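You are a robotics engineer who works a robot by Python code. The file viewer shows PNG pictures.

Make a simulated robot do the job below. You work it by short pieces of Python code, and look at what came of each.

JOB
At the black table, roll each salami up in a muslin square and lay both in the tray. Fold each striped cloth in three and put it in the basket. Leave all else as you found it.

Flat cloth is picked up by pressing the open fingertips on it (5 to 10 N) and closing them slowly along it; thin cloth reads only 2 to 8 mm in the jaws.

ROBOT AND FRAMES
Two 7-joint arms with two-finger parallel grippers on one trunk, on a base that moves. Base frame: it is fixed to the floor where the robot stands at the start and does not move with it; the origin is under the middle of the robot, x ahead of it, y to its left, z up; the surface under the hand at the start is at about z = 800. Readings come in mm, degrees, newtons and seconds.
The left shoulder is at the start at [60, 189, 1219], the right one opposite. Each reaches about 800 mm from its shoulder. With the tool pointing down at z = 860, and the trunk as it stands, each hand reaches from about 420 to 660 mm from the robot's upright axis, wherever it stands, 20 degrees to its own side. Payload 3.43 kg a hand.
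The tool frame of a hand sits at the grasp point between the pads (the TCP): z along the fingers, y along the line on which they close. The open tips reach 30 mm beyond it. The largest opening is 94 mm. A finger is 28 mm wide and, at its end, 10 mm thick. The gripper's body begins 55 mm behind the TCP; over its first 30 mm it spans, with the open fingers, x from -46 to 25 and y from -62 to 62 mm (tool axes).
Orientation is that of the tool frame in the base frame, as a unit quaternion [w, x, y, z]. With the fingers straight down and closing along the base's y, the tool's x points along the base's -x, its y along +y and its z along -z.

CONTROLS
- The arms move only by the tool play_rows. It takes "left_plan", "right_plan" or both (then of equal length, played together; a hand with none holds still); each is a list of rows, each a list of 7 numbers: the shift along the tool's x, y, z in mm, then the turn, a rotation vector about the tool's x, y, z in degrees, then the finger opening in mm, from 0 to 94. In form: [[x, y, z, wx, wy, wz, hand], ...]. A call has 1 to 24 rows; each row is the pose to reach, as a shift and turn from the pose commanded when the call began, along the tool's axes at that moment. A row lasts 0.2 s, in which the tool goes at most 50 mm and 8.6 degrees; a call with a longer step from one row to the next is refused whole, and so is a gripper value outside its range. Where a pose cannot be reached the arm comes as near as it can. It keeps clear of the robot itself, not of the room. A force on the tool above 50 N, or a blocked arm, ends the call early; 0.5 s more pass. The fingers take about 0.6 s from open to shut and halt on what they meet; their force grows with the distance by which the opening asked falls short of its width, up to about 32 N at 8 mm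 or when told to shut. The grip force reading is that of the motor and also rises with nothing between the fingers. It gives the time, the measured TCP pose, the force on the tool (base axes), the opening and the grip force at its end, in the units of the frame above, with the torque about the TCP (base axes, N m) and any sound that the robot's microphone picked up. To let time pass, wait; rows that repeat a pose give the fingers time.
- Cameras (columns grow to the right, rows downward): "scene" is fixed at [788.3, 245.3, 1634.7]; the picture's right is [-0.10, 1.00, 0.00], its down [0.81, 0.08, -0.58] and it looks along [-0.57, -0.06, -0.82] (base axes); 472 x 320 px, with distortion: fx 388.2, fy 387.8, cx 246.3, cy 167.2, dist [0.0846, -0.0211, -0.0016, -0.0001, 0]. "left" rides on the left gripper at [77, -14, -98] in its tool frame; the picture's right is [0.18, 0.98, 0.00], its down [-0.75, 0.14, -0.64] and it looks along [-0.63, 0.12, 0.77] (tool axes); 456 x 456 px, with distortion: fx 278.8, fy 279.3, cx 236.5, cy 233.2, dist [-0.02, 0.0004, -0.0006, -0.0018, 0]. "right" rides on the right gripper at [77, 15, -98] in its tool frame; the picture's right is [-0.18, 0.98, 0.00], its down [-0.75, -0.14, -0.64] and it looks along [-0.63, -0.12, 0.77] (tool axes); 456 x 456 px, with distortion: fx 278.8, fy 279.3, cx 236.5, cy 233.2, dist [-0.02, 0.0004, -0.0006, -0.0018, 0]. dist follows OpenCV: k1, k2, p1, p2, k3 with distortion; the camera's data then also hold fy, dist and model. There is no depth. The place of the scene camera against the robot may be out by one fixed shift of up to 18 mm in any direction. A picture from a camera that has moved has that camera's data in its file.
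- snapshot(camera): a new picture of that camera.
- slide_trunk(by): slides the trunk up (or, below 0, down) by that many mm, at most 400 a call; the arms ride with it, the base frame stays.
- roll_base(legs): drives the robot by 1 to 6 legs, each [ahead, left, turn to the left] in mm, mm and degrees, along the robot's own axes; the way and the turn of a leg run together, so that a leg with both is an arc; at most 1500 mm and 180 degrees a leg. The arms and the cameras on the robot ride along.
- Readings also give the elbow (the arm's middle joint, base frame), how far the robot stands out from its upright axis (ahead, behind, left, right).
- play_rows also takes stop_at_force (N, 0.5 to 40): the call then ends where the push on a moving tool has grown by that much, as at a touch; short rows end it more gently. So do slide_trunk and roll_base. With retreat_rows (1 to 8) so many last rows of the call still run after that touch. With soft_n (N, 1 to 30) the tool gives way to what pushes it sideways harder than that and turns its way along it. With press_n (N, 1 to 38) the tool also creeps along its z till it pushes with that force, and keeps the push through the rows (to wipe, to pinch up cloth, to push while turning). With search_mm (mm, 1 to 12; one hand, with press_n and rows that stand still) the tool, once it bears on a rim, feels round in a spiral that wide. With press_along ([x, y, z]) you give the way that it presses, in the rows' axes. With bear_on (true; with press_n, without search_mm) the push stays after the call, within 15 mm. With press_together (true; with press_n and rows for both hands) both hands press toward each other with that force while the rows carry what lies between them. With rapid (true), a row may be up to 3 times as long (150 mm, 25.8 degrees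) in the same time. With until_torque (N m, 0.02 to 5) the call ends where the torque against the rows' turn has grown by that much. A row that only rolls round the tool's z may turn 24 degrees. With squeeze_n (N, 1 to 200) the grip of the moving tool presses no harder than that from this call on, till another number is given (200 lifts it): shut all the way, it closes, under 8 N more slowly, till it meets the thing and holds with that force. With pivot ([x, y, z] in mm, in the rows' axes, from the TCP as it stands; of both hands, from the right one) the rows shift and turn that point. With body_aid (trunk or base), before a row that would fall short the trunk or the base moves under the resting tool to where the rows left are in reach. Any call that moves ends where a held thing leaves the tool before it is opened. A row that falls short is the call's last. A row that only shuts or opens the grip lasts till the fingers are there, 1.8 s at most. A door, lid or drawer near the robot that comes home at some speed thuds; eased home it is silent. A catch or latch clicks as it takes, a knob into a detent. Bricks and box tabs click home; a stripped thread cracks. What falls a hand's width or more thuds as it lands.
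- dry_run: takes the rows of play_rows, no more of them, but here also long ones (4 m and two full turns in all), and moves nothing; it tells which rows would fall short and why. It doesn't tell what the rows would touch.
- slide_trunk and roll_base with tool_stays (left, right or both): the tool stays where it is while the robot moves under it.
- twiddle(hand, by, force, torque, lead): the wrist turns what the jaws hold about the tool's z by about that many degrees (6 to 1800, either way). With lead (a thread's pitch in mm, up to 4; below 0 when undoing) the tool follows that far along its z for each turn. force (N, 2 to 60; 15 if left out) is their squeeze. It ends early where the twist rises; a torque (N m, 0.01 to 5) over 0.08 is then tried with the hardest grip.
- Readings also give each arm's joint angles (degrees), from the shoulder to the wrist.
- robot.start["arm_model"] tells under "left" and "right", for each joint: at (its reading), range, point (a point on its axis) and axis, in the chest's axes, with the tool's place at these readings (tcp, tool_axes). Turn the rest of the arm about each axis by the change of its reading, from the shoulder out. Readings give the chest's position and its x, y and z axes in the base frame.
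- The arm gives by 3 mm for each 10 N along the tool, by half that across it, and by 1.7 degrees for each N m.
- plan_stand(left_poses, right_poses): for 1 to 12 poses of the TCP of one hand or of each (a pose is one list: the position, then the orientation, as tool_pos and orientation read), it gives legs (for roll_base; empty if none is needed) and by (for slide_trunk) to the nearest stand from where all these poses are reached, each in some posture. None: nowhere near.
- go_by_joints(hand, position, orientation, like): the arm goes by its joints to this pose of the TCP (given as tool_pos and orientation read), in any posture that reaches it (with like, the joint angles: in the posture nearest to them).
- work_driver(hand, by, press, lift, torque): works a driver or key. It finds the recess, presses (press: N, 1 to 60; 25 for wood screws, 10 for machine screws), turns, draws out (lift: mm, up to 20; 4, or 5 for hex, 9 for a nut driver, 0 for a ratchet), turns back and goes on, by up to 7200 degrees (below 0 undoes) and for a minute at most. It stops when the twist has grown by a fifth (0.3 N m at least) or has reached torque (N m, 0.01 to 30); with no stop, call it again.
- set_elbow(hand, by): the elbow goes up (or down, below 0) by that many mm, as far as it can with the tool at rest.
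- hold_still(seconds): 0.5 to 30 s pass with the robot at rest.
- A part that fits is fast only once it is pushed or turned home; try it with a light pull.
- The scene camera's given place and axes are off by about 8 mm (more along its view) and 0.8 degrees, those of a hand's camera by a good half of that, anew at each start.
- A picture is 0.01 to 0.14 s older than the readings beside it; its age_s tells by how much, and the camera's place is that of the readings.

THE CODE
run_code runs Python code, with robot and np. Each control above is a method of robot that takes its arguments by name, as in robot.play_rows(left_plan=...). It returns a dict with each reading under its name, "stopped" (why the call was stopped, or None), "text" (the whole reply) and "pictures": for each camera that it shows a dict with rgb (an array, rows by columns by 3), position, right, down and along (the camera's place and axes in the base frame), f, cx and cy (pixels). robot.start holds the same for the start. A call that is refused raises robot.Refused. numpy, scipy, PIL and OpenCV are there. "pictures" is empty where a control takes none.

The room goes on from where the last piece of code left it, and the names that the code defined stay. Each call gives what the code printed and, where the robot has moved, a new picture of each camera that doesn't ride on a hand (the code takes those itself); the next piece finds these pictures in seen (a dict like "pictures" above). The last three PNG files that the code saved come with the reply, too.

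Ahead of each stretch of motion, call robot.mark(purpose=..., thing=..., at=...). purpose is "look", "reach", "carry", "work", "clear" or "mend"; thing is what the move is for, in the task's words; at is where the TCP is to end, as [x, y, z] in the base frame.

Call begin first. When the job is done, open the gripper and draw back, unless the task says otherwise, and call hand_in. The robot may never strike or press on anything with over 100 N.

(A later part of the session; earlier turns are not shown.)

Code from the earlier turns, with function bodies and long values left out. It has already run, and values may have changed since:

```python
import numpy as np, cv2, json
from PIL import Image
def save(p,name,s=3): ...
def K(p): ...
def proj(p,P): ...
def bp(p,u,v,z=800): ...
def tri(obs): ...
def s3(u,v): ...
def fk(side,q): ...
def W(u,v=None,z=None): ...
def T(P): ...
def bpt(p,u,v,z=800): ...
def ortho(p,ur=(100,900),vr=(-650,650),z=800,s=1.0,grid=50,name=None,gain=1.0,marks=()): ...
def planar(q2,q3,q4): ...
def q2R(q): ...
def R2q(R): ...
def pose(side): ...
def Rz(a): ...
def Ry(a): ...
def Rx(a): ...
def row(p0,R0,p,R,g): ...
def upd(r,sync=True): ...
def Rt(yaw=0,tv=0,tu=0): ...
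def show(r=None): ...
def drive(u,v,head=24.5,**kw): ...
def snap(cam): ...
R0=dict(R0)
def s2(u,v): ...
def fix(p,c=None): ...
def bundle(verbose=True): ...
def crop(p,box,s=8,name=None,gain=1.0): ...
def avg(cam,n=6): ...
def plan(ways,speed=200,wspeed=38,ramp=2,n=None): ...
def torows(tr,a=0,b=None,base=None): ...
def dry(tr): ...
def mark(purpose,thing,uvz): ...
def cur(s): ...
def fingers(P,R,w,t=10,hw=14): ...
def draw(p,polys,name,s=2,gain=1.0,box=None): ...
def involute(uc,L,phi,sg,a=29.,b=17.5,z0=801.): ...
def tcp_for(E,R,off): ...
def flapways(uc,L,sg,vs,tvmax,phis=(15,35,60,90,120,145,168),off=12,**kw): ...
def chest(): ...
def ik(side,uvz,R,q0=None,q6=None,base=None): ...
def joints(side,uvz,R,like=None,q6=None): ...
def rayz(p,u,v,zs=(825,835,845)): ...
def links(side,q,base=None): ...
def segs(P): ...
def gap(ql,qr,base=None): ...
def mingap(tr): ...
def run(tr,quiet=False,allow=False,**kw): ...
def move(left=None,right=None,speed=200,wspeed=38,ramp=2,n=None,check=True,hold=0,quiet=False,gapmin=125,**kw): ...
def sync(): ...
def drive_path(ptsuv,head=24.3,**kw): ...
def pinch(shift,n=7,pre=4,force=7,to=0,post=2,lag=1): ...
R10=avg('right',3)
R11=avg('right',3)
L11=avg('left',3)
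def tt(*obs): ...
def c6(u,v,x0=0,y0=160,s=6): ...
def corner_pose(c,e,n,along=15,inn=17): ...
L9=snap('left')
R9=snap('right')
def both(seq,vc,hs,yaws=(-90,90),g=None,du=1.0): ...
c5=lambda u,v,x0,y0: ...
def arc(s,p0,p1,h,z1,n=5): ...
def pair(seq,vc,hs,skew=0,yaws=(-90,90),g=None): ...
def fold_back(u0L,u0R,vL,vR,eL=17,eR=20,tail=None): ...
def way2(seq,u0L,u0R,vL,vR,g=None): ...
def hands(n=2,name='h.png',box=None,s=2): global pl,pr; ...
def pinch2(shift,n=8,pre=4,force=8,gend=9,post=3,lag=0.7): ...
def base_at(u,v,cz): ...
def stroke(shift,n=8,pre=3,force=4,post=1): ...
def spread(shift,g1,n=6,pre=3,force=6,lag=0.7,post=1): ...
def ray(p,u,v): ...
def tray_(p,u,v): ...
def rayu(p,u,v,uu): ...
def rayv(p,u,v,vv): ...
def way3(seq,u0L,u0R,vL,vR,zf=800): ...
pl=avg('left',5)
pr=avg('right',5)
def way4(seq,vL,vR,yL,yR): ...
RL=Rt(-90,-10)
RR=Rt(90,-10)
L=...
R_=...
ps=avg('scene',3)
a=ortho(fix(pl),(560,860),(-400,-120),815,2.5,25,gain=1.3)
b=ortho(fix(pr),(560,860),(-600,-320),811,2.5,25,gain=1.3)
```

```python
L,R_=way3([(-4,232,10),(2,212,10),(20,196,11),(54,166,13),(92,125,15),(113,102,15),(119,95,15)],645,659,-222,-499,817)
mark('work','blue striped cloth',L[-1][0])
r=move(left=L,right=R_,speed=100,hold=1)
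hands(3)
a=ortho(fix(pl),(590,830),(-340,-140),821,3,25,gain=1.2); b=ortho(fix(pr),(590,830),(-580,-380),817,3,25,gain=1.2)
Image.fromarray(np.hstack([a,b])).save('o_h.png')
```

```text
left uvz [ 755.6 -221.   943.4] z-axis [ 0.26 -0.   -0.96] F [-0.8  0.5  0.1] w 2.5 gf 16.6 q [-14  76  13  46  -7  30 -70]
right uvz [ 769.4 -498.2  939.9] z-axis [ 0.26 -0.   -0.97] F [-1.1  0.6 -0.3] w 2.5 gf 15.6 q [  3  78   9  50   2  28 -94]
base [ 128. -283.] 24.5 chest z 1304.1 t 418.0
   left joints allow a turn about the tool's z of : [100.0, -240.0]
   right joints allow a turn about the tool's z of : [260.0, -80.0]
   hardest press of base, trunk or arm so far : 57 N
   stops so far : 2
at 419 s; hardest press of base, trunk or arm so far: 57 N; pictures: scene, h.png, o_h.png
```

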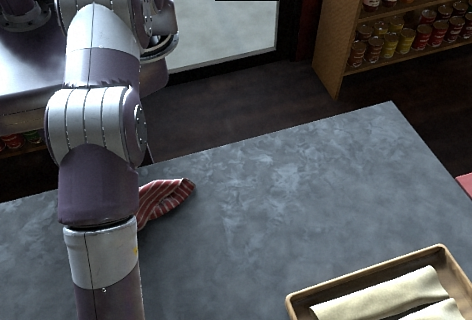

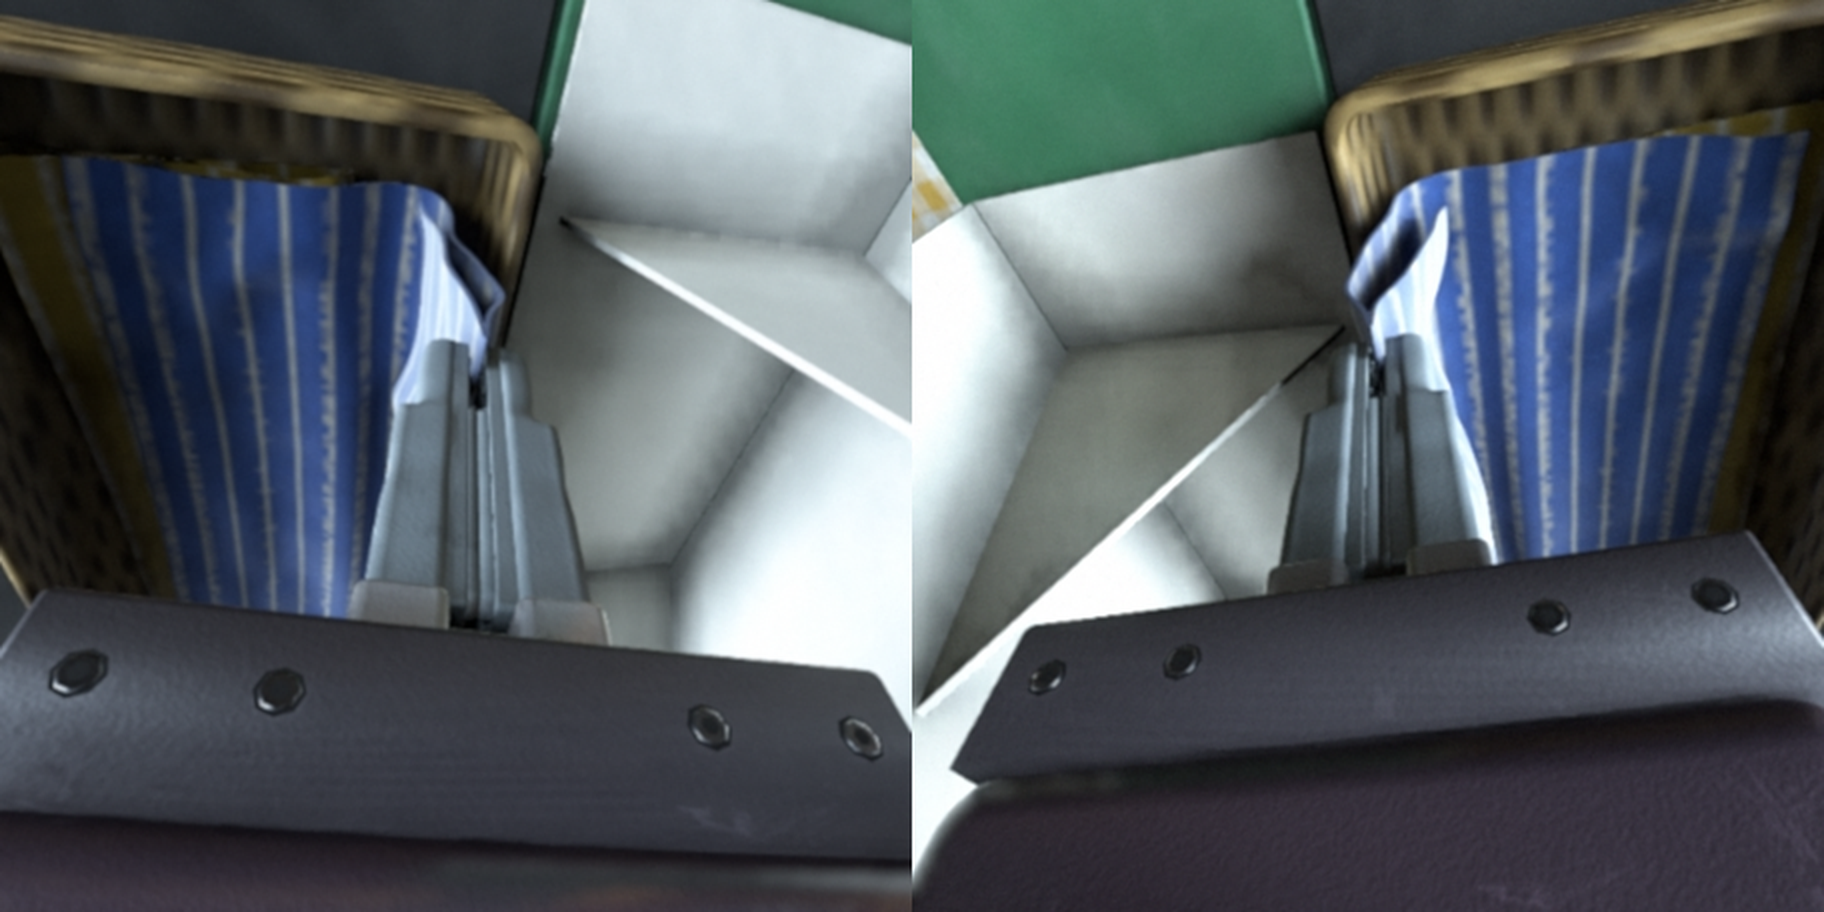

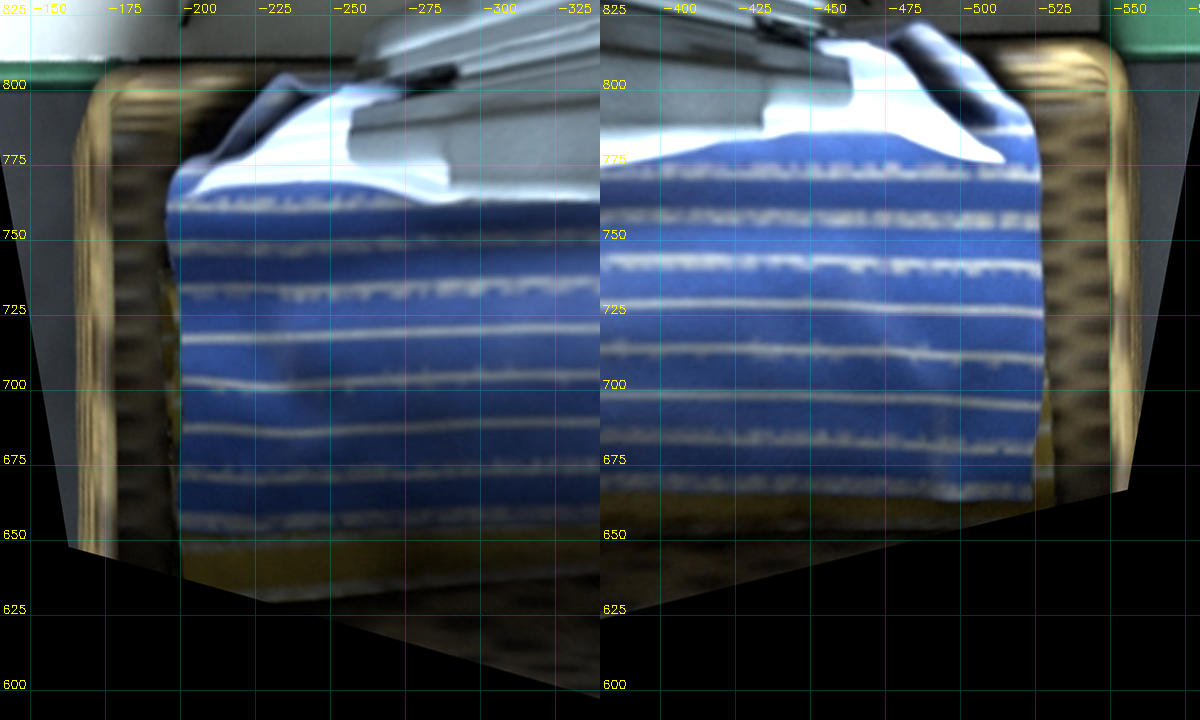

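```python
c=[bpt(fix(ps),170+x/5-.4,90+y/5-.4,803) for x,y in((768,275),(1040,790),(437,985),(205,460))]
print(np.round(c),[round(np.linalg.norm(c[i]-c[(i+1)%4]),1) for i in range(4)])
a=crop(pl,(150,70,290,215),7,gain=1.0); b=crop(pr,(190,60,330,205),7,gain=1.0)
Image.fromarray(np.hstack([np.asarray(a),np.asarray(b)])).save('h.png'); print(T(pl['position']),T(pr['position']))
```

```text
[[238. 303. 803.]
 [551. 290. 803.]
 [549.   1. 803.]
 [256. -22. 803.]] [np.float64(313.2), np.float64(288.5), np.float64(293.7), np.float64(324.8)]
[ 716.05034157 -143.22649312 1034.1       ] [ 730.21581527 -575.34688069 1029.8       ]
at 419 s; hardest press of base, trunk or arm so far: 57 N; pictures: h.png
```

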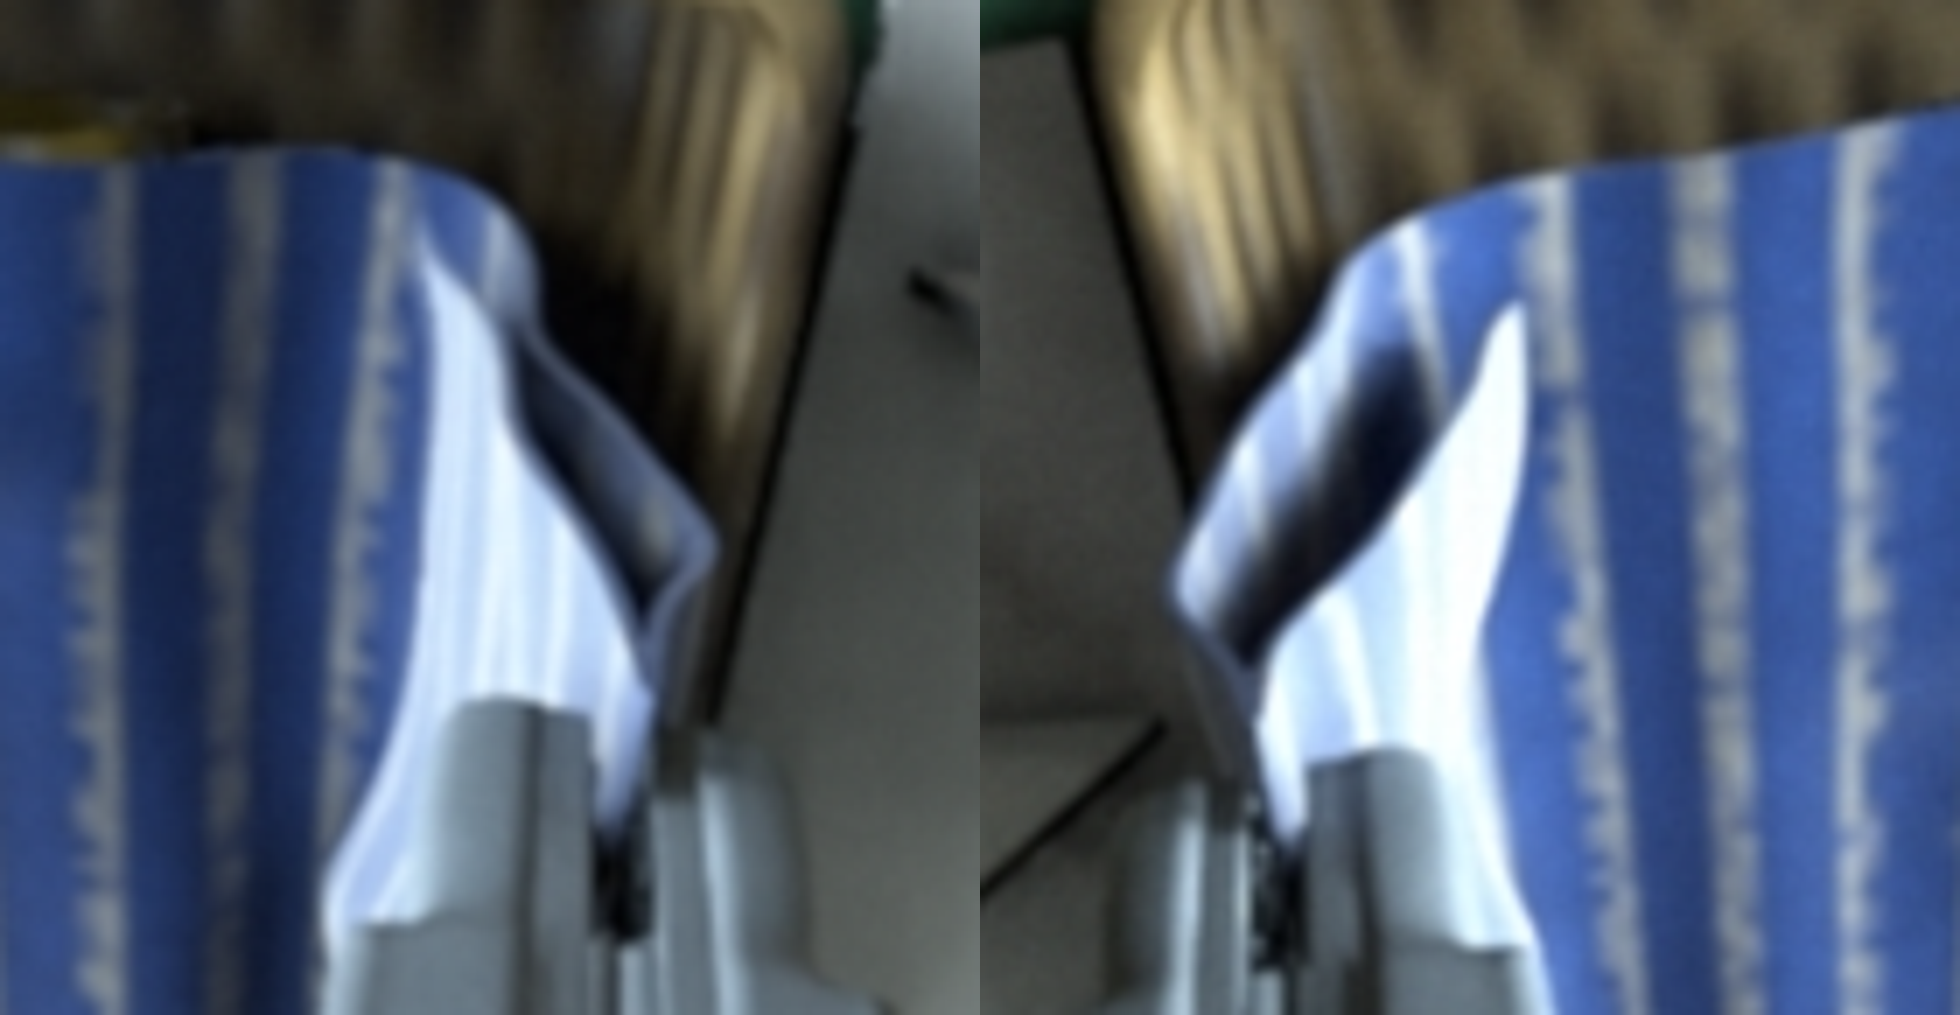

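```python
L,R_=way3([(110,88,15),(96,82,15),(78,76,15),(55,66,15)],651,663,-222,-499,815)
mark('work','blue striped cloth',L[-1][0])
r=move(left=L,right=R_,speed=60,ramp=1)
hands(3,box=(40,40,420,280),s=2)
a=crop(pl,(110,60,400,215),6,gain=1.4); b=crop(pr,(70,60,360,215),6,gain=1.4)
Image.fromarray(np.vstack([np.asarray(a),np.asarray(b)])).save('h.png')
```

```text
left uvz [ 697.7 -221.5  912.3] z-axis [ 0.26 -0.   -0.96] F [-0.5  0.6  0.3] w 2.5 gf 16.6 q [-16  67  24  57 -14  16 -61]
right uvz [ 709.7 -498.1  909.2] z-axis [ 0.26 -0.01 -0.97] F [-1.2  0.3  0.1] w 2.5 gf 15.7 q [  3  70  19  64   3  13 -96]
base [ 128. -283.] 24.5 chest z 1304.1 t 421.0
   left joints allow a turn about the tool's z of : [110.0, -240.0]
   right joints allow a turn about the tool's z of : [270.0, -70.0]
   hardest press of base, trunk or arm so far : 57 N
   stops so far : 2
at 421 s; hardest press of base, trunk or arm so far: 57 N; pictures: scene, h.png
```

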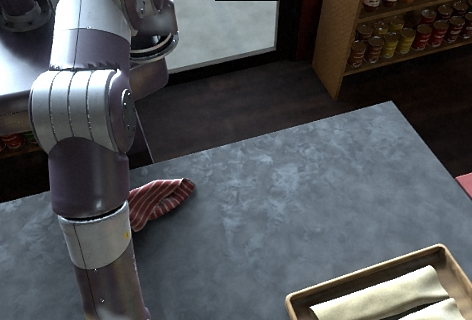

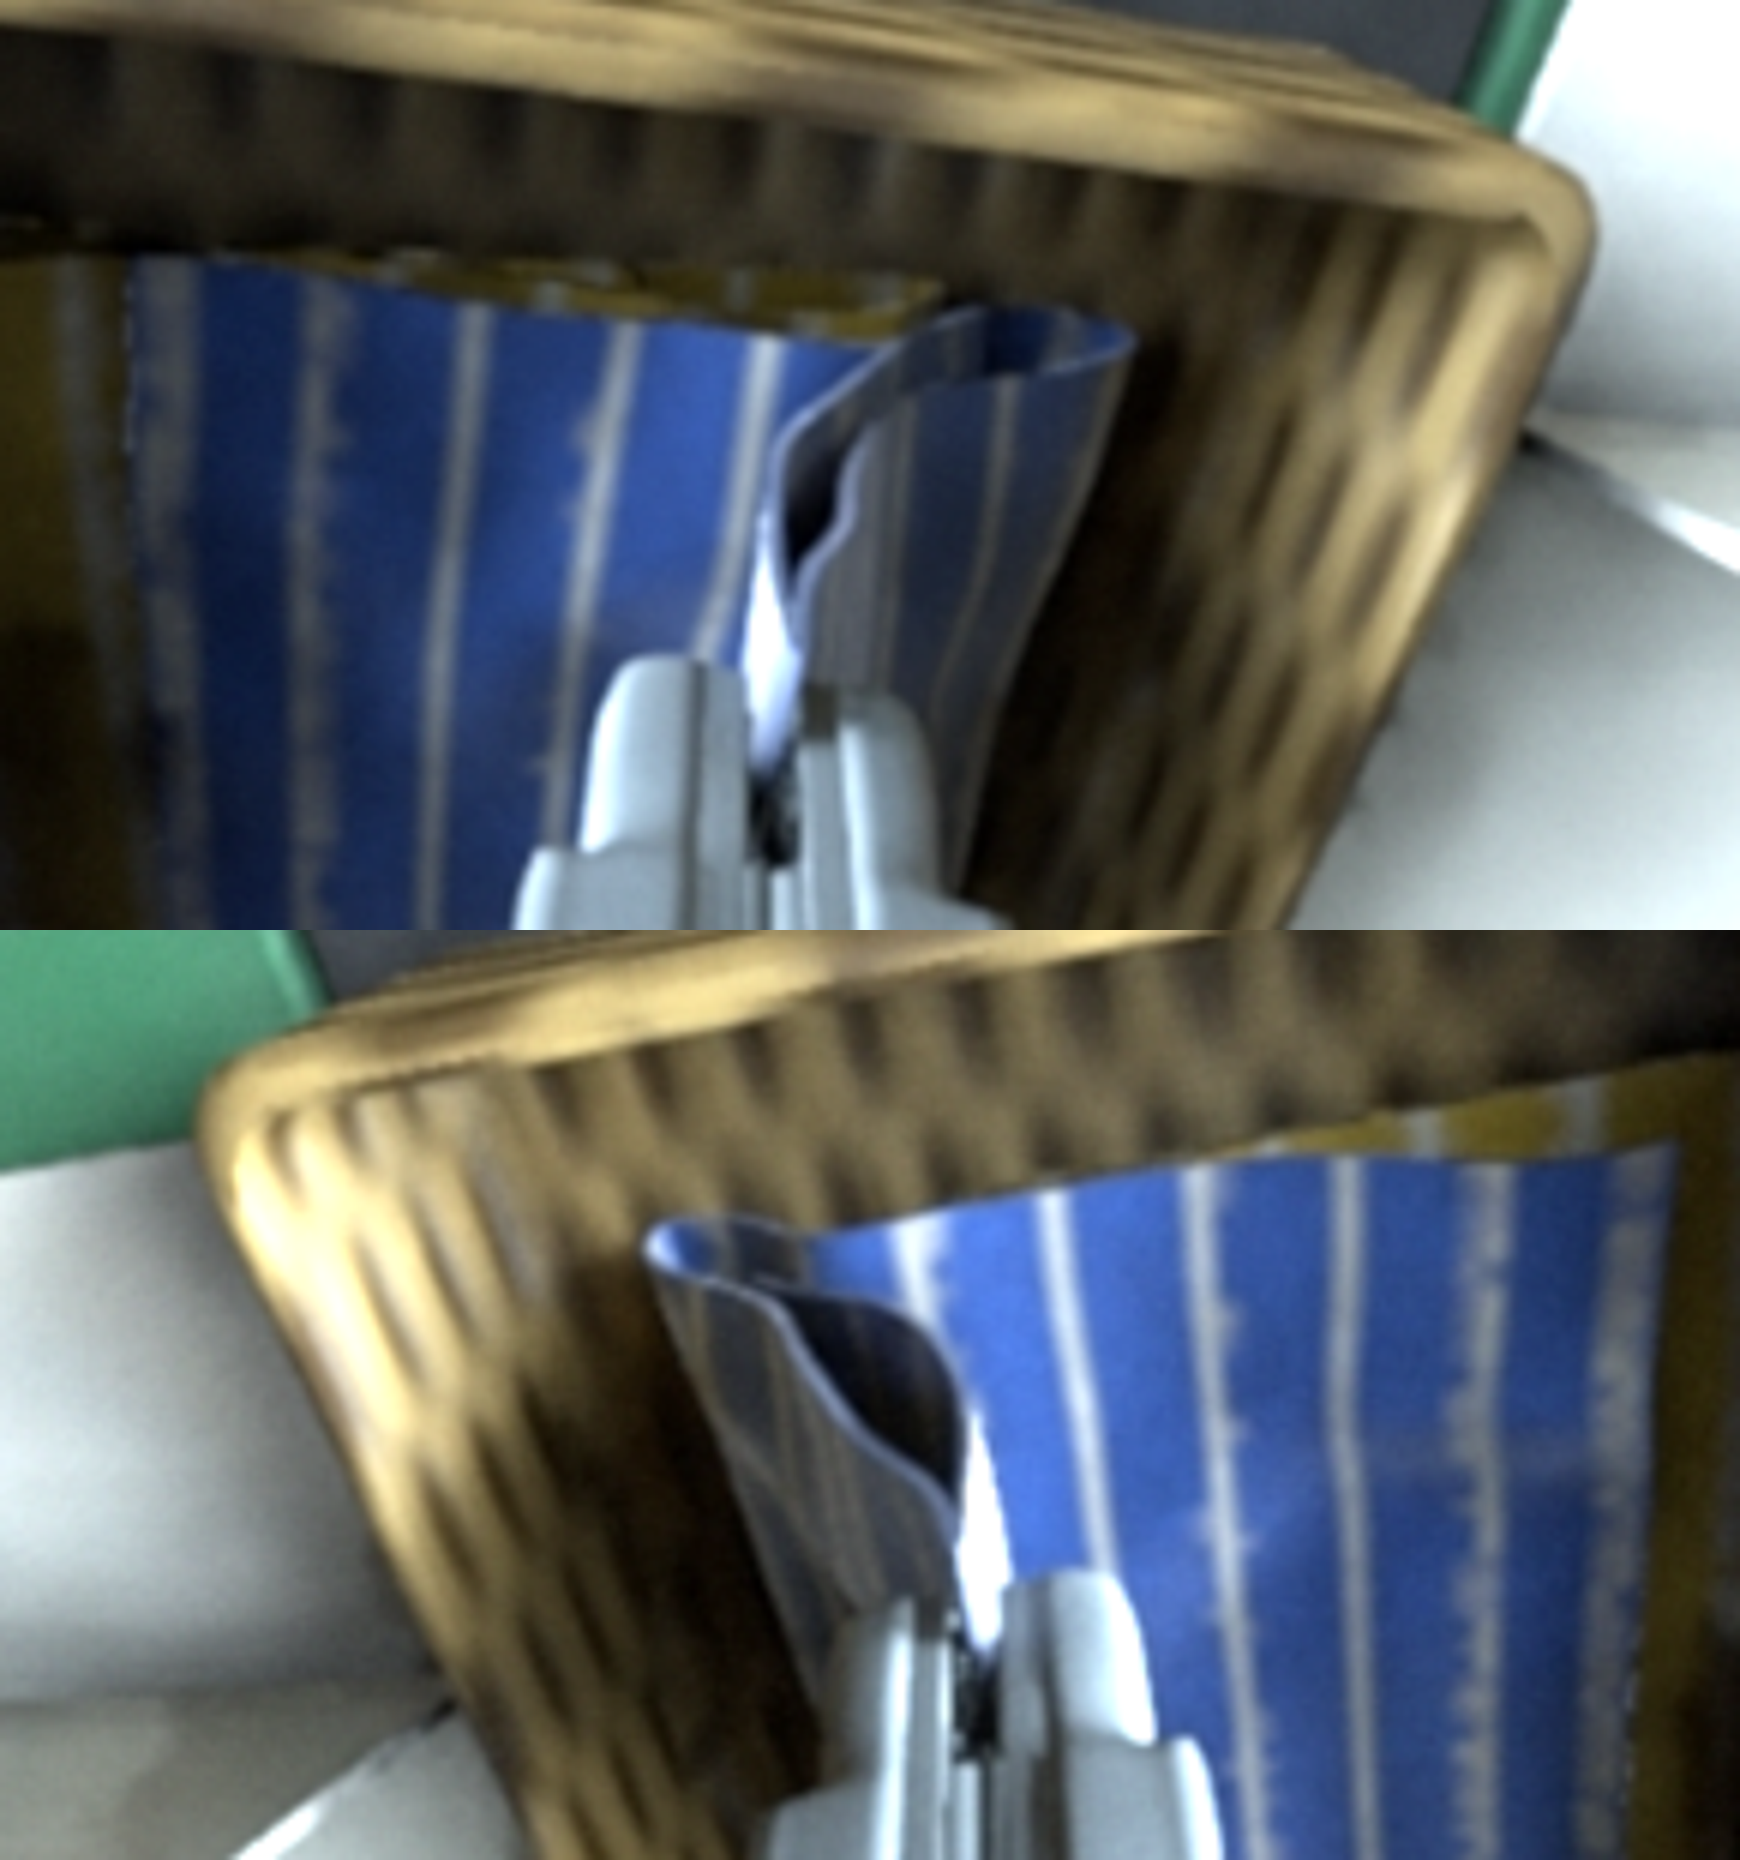

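```python
L,R_=way3([(34,52,12),(20,31,9),(14,12,7)],651,663,-222,-499,815)
mark('work','blue striped cloth',L[-1][0])
r=move(left=L,right=R_,speed=60,ramp=1)
hands(3,box=(40,40,420,280),s=2)
a=crop(pl,(160,90,450,235),6,gain=1.4); b=crop(pr,(20,90,310,235),6,gain=1.4)
Image.fromarray(np.vstack([np.asarray(a),np.asarray(b)])).save('h.png')
```

```text
left uvz [ 661.4 -221.3  858.9] z-axis [ 0.12 -0.   -0.99] F [-0.6  0.6  0.2] w 2.5 gf 16.3 q [-16  76  22  54  -5  21 -69]
right uvz [ 672.9 -498.8  855.9] z-axis [ 0.12 -0.   -0.99] F [-1.1  0.6 -0.1] w 2.5 gf 16.0 q [  4  78  18  59   1  18 -94]
base [ 128. -283.] 24.5 chest z 1304.1 t 423.1
   left joints allow a turn about the tool's z of : [100.0, -240.0]
   right joints allow a turn about the tool's z of : [260.0, -70.0]
   hardest press of base, trunk or arm so far : 57 N
   stops so far : 2
at 423 s; hardest press of base, trunk or arm so far: 57 N; pictures: scene, h.png
```

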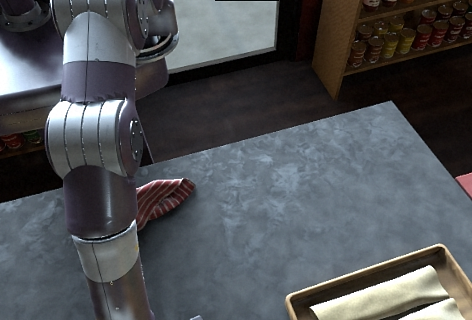

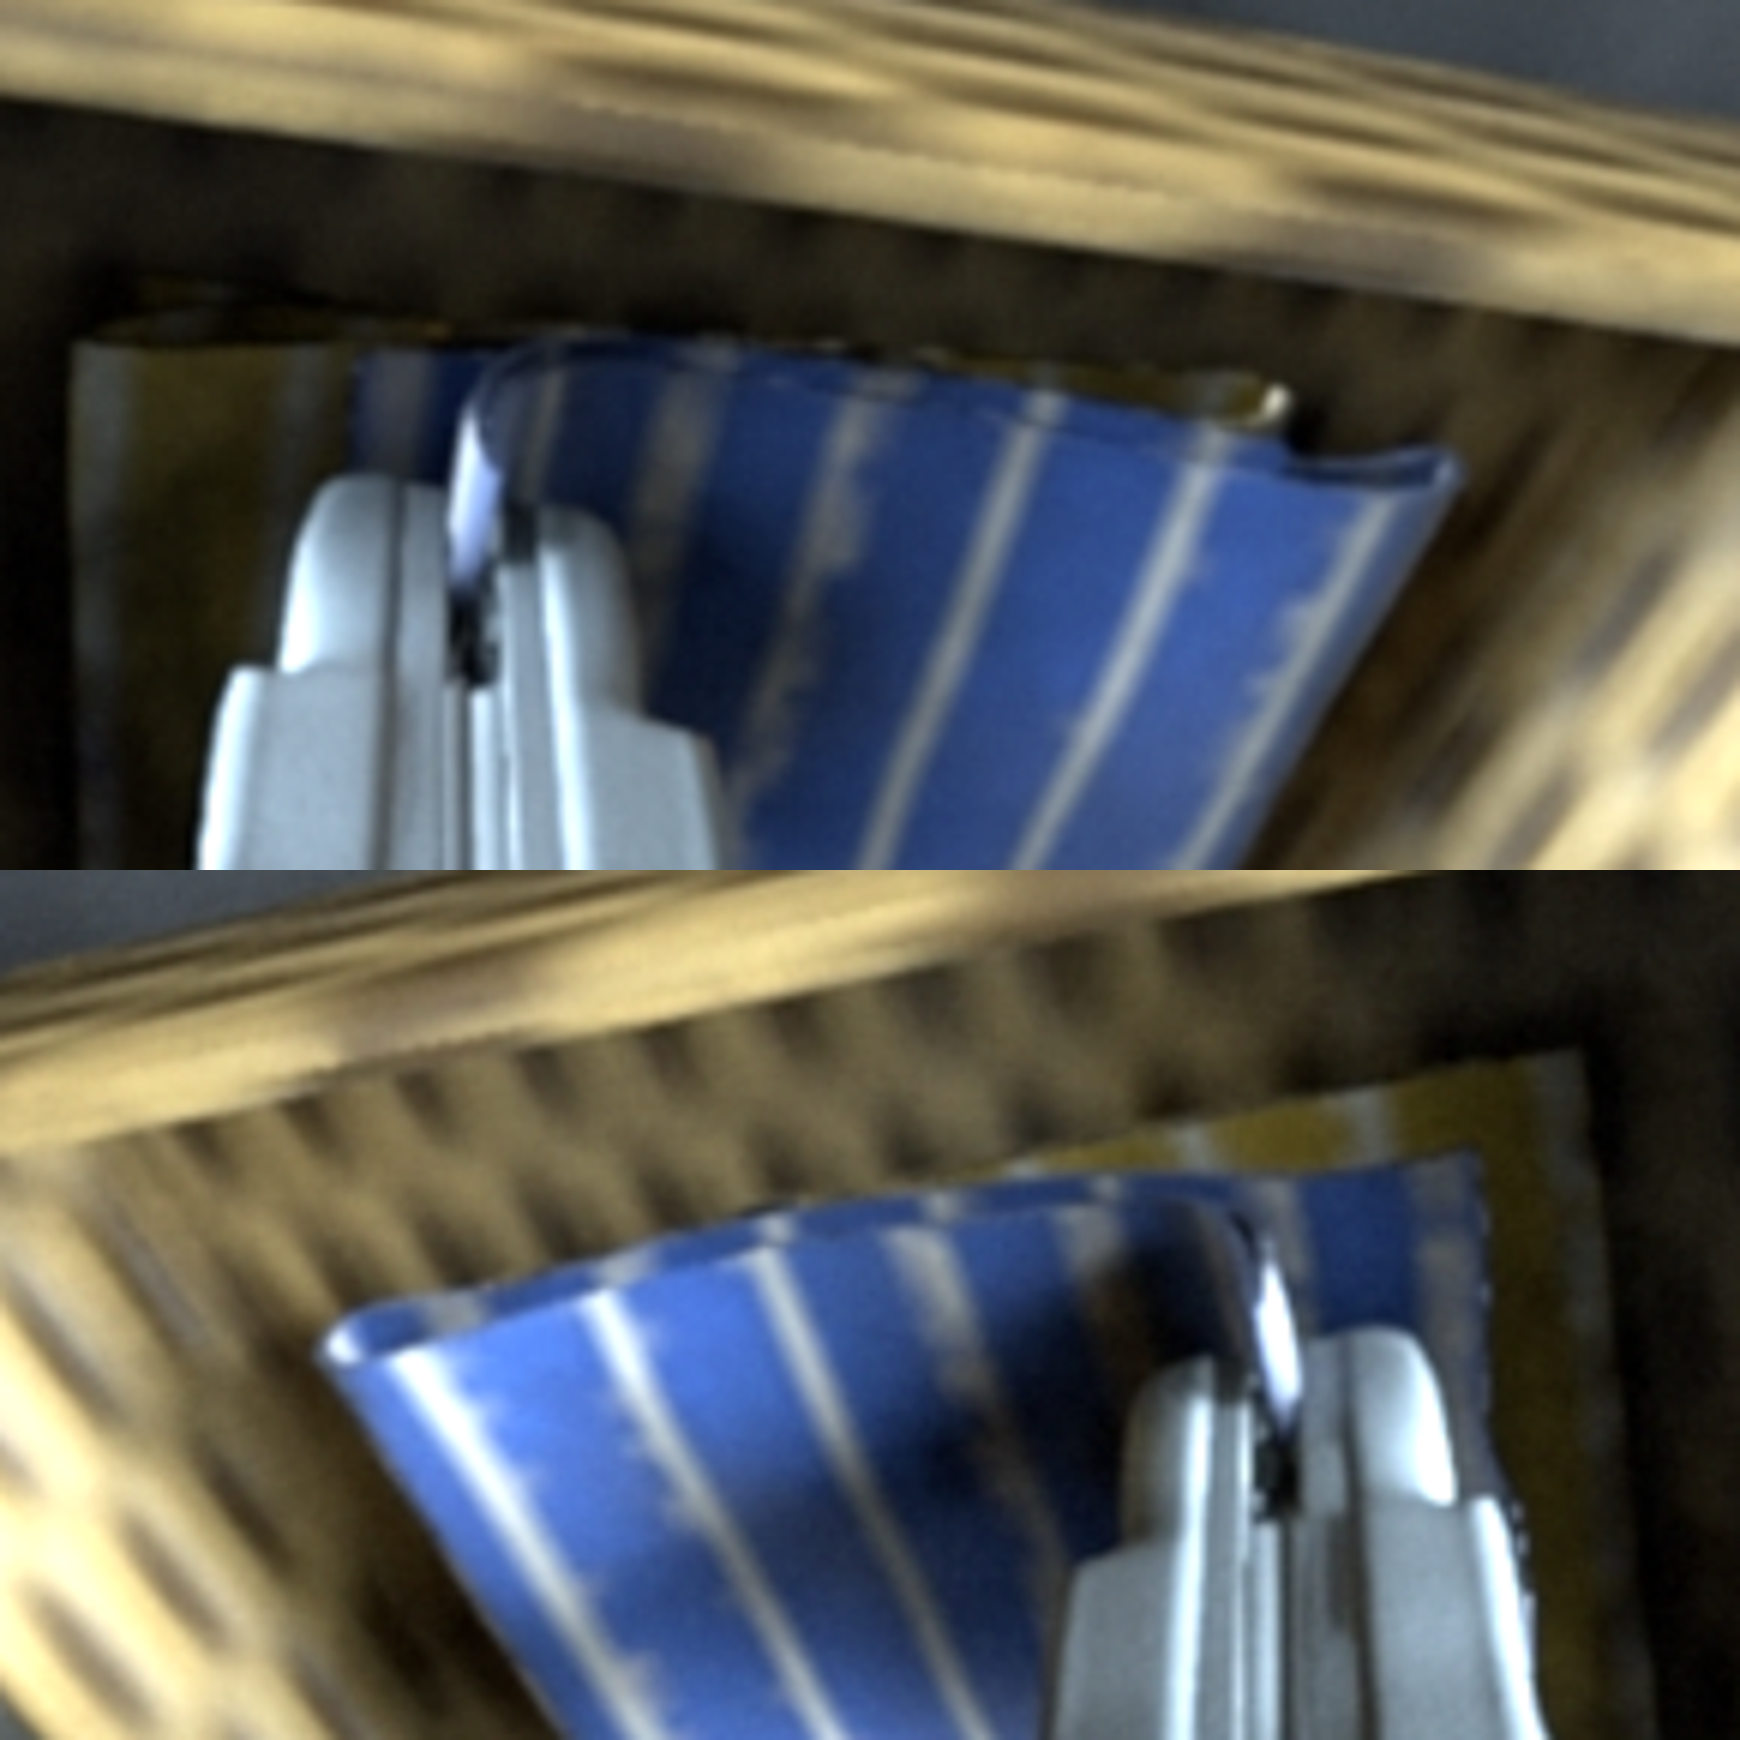

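```python
L,R_=way3([(8,13,7,12),(0,18,6,17),(-2,31,5,18),(1,62,3,18)],651,663,-222,-499,815)
mark('clear','blue striped cloth',L[-1][0])
r=move(left=L,right=R_,speed=45,ramp=1,quiet=True)
mark('clear','blue striped cloth',(520,-150,990))
r=move(left=[((630,-215,955),Rt(-90),30),((520,-150,990),Rt(-90),42)],right=[((645,-490,951),Rt(90),30),((524,-425,986),Rt(90),42)],speed=170,quiet=True)
pl=avg('left',2);pr=avg('right',2); VIEW3=(pl,pr)
Image.fromarray(np.hstack([pl['rgb'],pr['rgb']]).astype(np.uint8)).resize((1824,912),Image.LANCZOS).save('h0.png')
mark('reach','red striped cloth',(285,-85,990))
r=drive(-105,-220,head=24.2)
pl=avg('left',5);pr=avg('right',5); VIEW4=(pl,pr)
save(pl,'l.png',3);save(pr,'r.png',3)
```

```text
left uvz [286.2 -87.4 991. ] z-axis [ 0.  0. -1.] F [-0.   0.4  0.4] w 42.2 gf 0.1 q [-10  33  38  98   0  11 -80]
right uvz [ 288.6 -362.5  987.3] z-axis [-0. -0. -1.] F [-0.7  0.4 -0.6] w 42.2 gf 0.1 q [ -8  38  32 101  -1  10 -81]
base [-103. -218.] 23.8 chest z 1304.2 t 429.5
   hardest press of base, trunk or arm so far : 57 N
   stops so far : 2
at 430 s; hardest press of base, trunk or arm so far: 57 N; pictures: scene, h0.png, l.png, r.png
```

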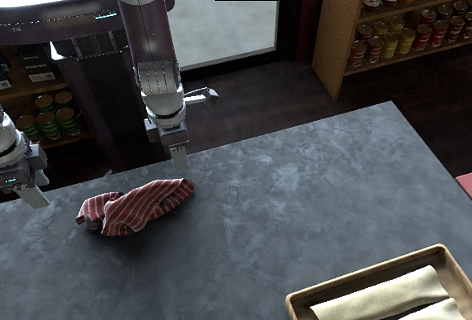

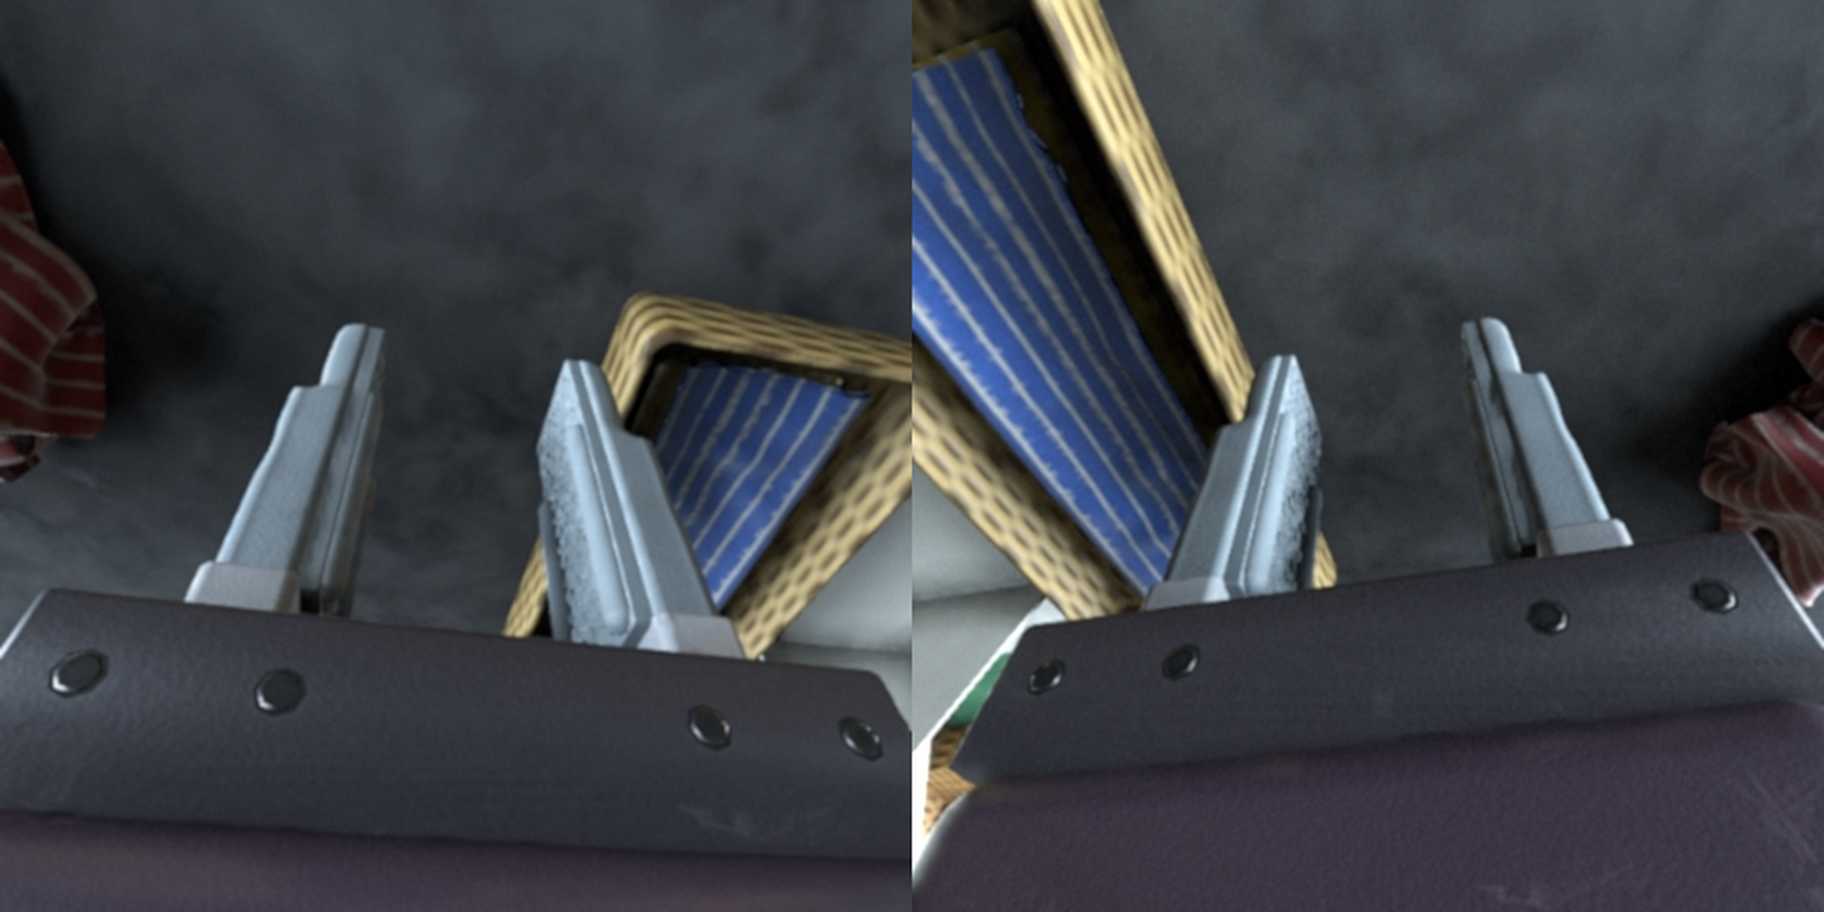

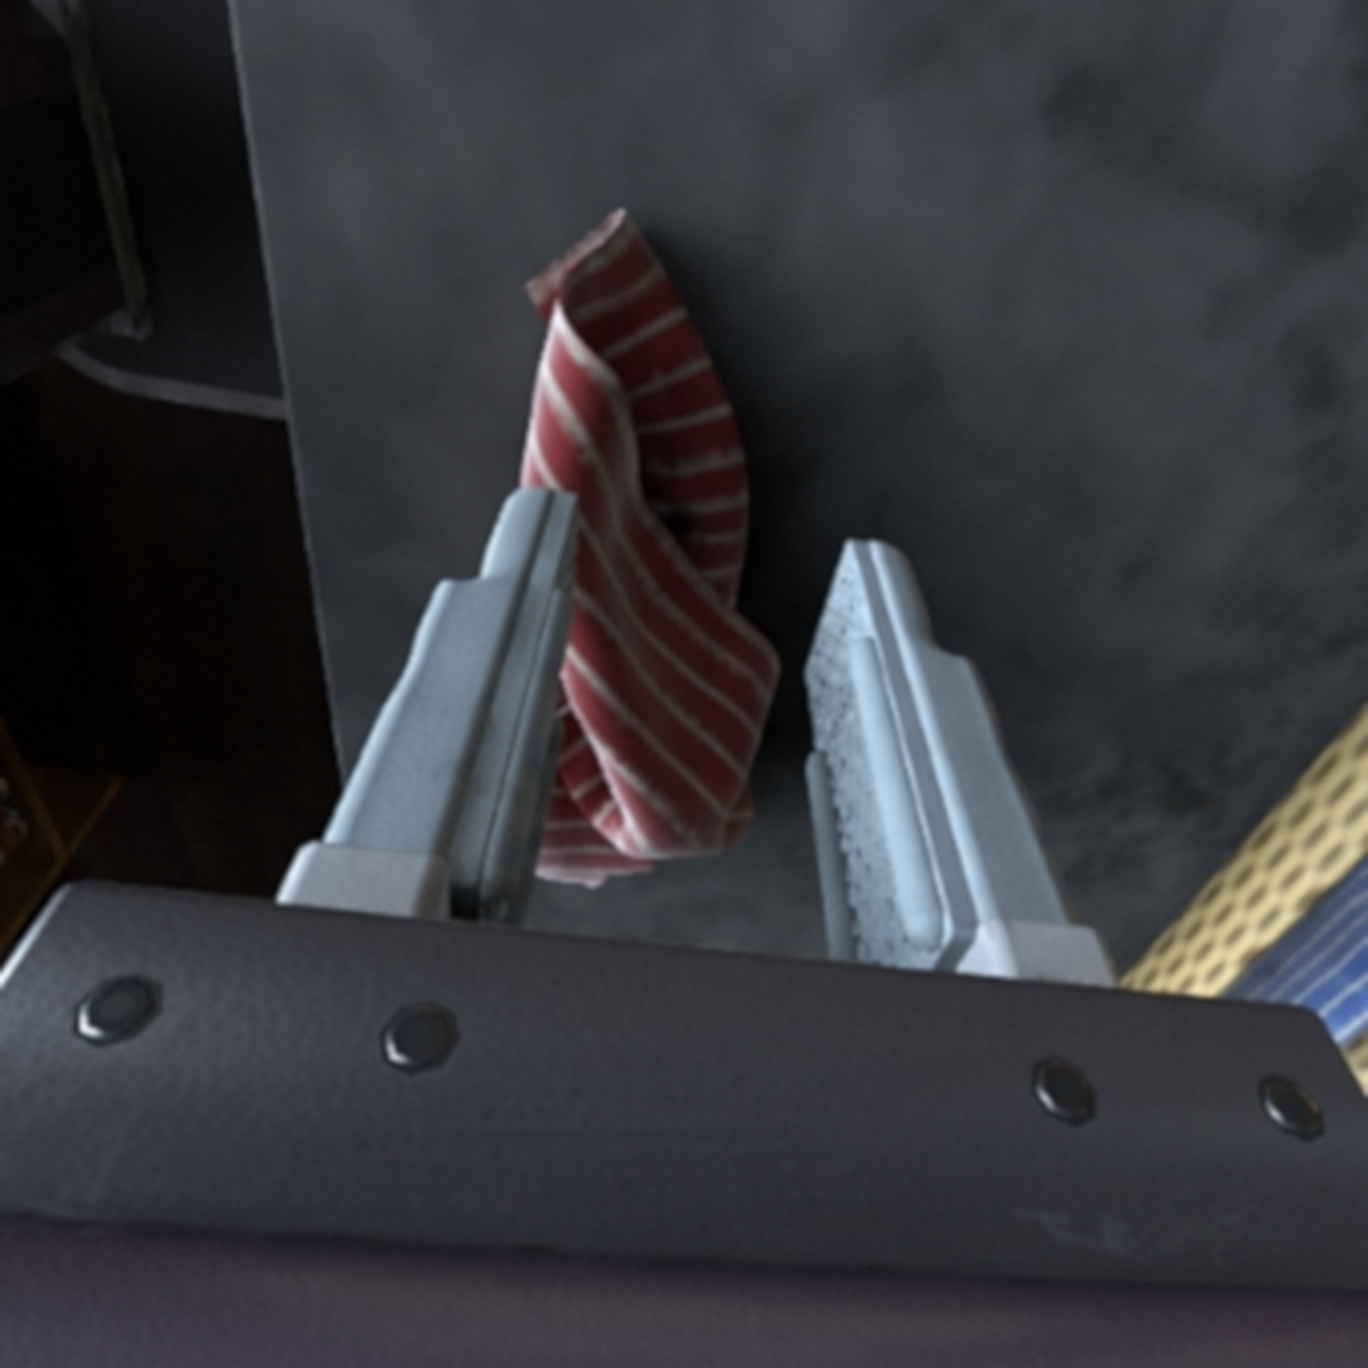

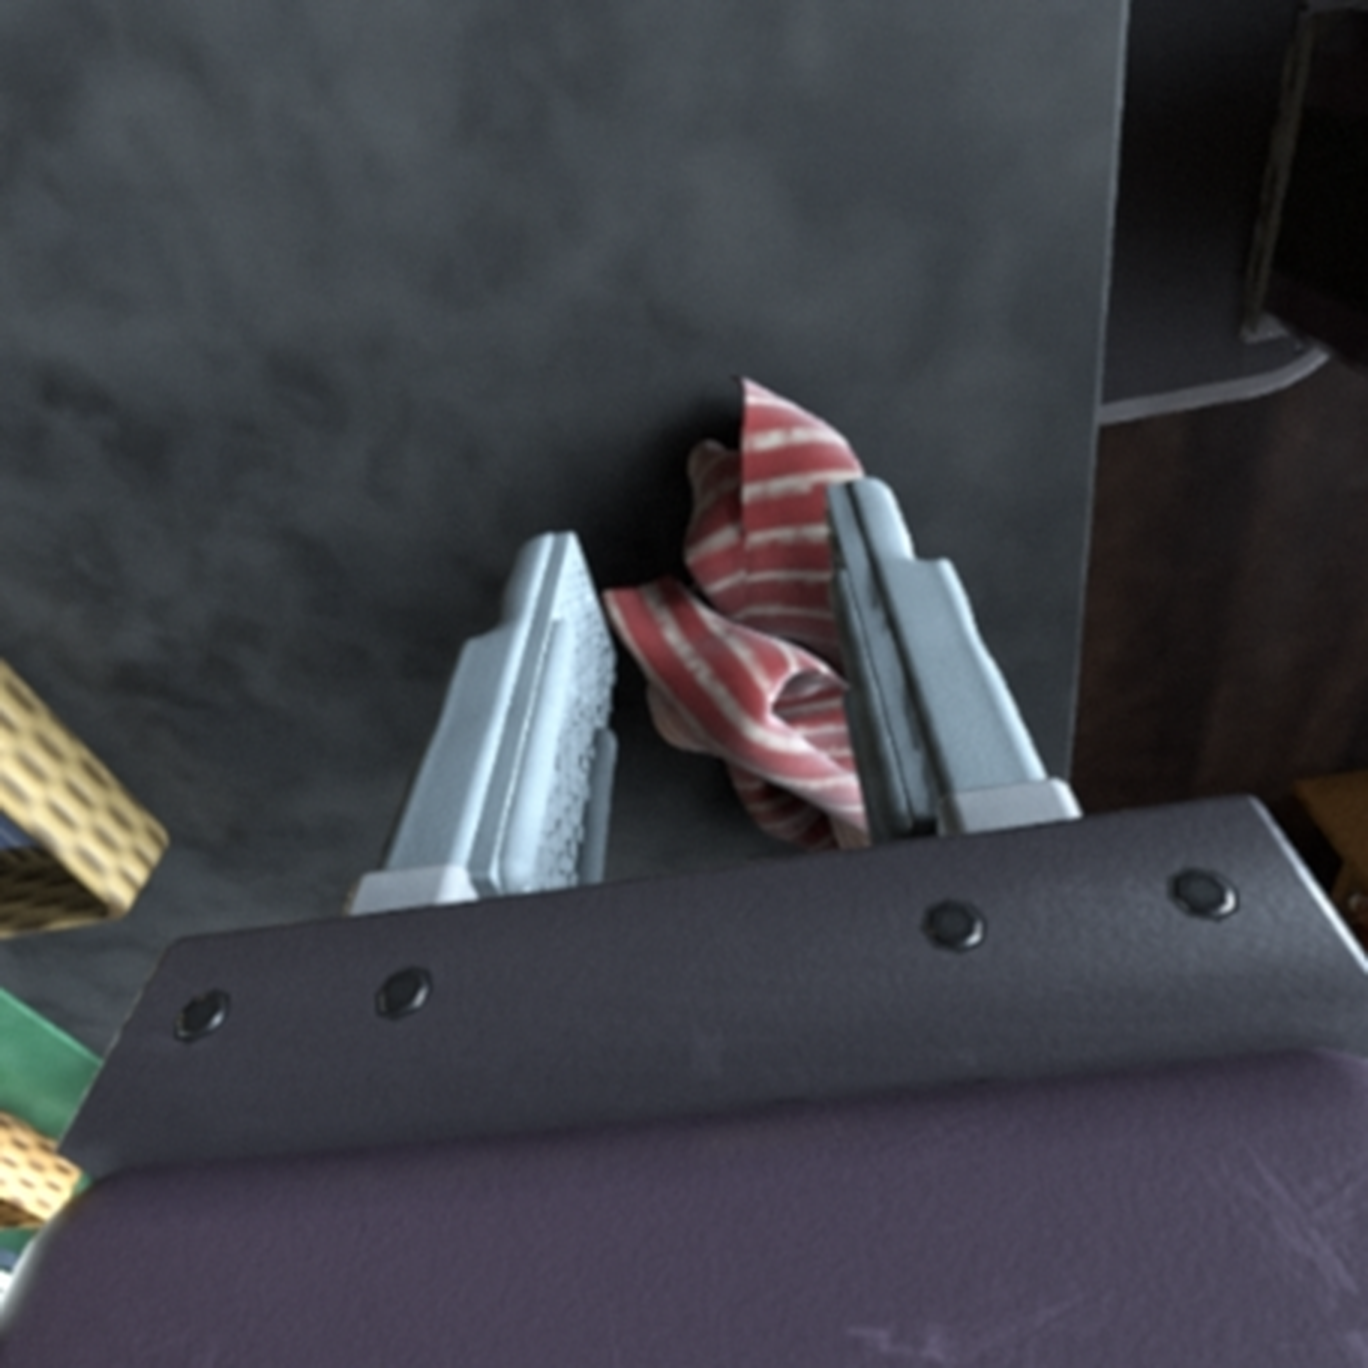

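```python
def cropw(p,ur,vr,zr=(800,860),size=760,gain=1.3):
    P=np.array([[u,v,z] for u in ur for v in vr for z in zr],float); q=proj(fix(p),W(P)); q=q[q[:,0]>-5e3]
    H,Wd=np.asarray(p['rgb']).shape[:2]
    x0,y0=np.maximum(q.min(0).astype(int),0); x1,y1=np.minimum(q.max(0).astype(int)+1,[Wd,H])
    s=max(1,int(size/max(x1-x0,y1-y0))); print(p['cam'],np.round(T(p['position'])),(x0,y0,x1,y1),s)
    return crop(p,(x0,y0,x1,y1),s,gain=gain)
def sheet(ims,name):
    im=Image.new('RGB',(sum(i.width for i in ims),max(i.height for i in ims))); x=0
    for i in ims: im.paste(i,(x,0)); x+=i.width
    im.save(name)
ps=avg('scene',6)
sheet([cropw(p,(200,355),(-385,-50),size=1000) for p in (R11,L11)],'a.png')
sheet([cropw(p,(200,355),(-385,-50),size=1000) for p in (ps,R0)],'b.png')
sheet([cropw(p,(200,355),(-385,-50),size=900) for p in (L9,R9,R10)],'c.png')
```

```text
right [ 229. -386. 1158.] (np.int64(177), np.int64(0), np.int64(291), np.int64(85)) 8
left [ 196.  -18. 1148.] (np.int64(0), np.int64(31), np.int64(280), np.int64(275)) 3
scene [ 820.  -97. 1635.] (np.int64(49), np.int64(154), np.int64(211), np.int64(262)) 6
right [ 260.  -92. 1131.] (np.int64(0), np.int64(0), np.int64(341), np.int64(242)) 2
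left [ 306. -345.  949.] (np.int64(192), np.int64(149), np.int64(206), np.int64(213)) 14
right [ 426. -626.  944.] (np.int64(470), np.int64(274), np.int64(456), np.int64(452)) 5
Traceback (most recent call last):
  File "code129", line 14, in <module>
    sheet([cropw(p,(200,355),(-385,-50),size=900) for p in (L9,R9,R10)],'c.png')
           ~~~~~^^^^^^^^^^^^^^^^^^^^^^^^^^^^^^^^^
  File "code129", line 6, in cropw
    return crop(p,(x0,y0,x1,y1),s,gain=gain)
  File "code8", line 4, in crop
    im=Image.fromarray(a).crop(box); im=im.resize((im.width*s,im.height*s),Image.BICUBIC)
ValueError: Coordinate 'right' is less than 'left'
at 430 s; hardest press of base, trunk or arm so far: 57 N; pictures: a.png, b.png
```

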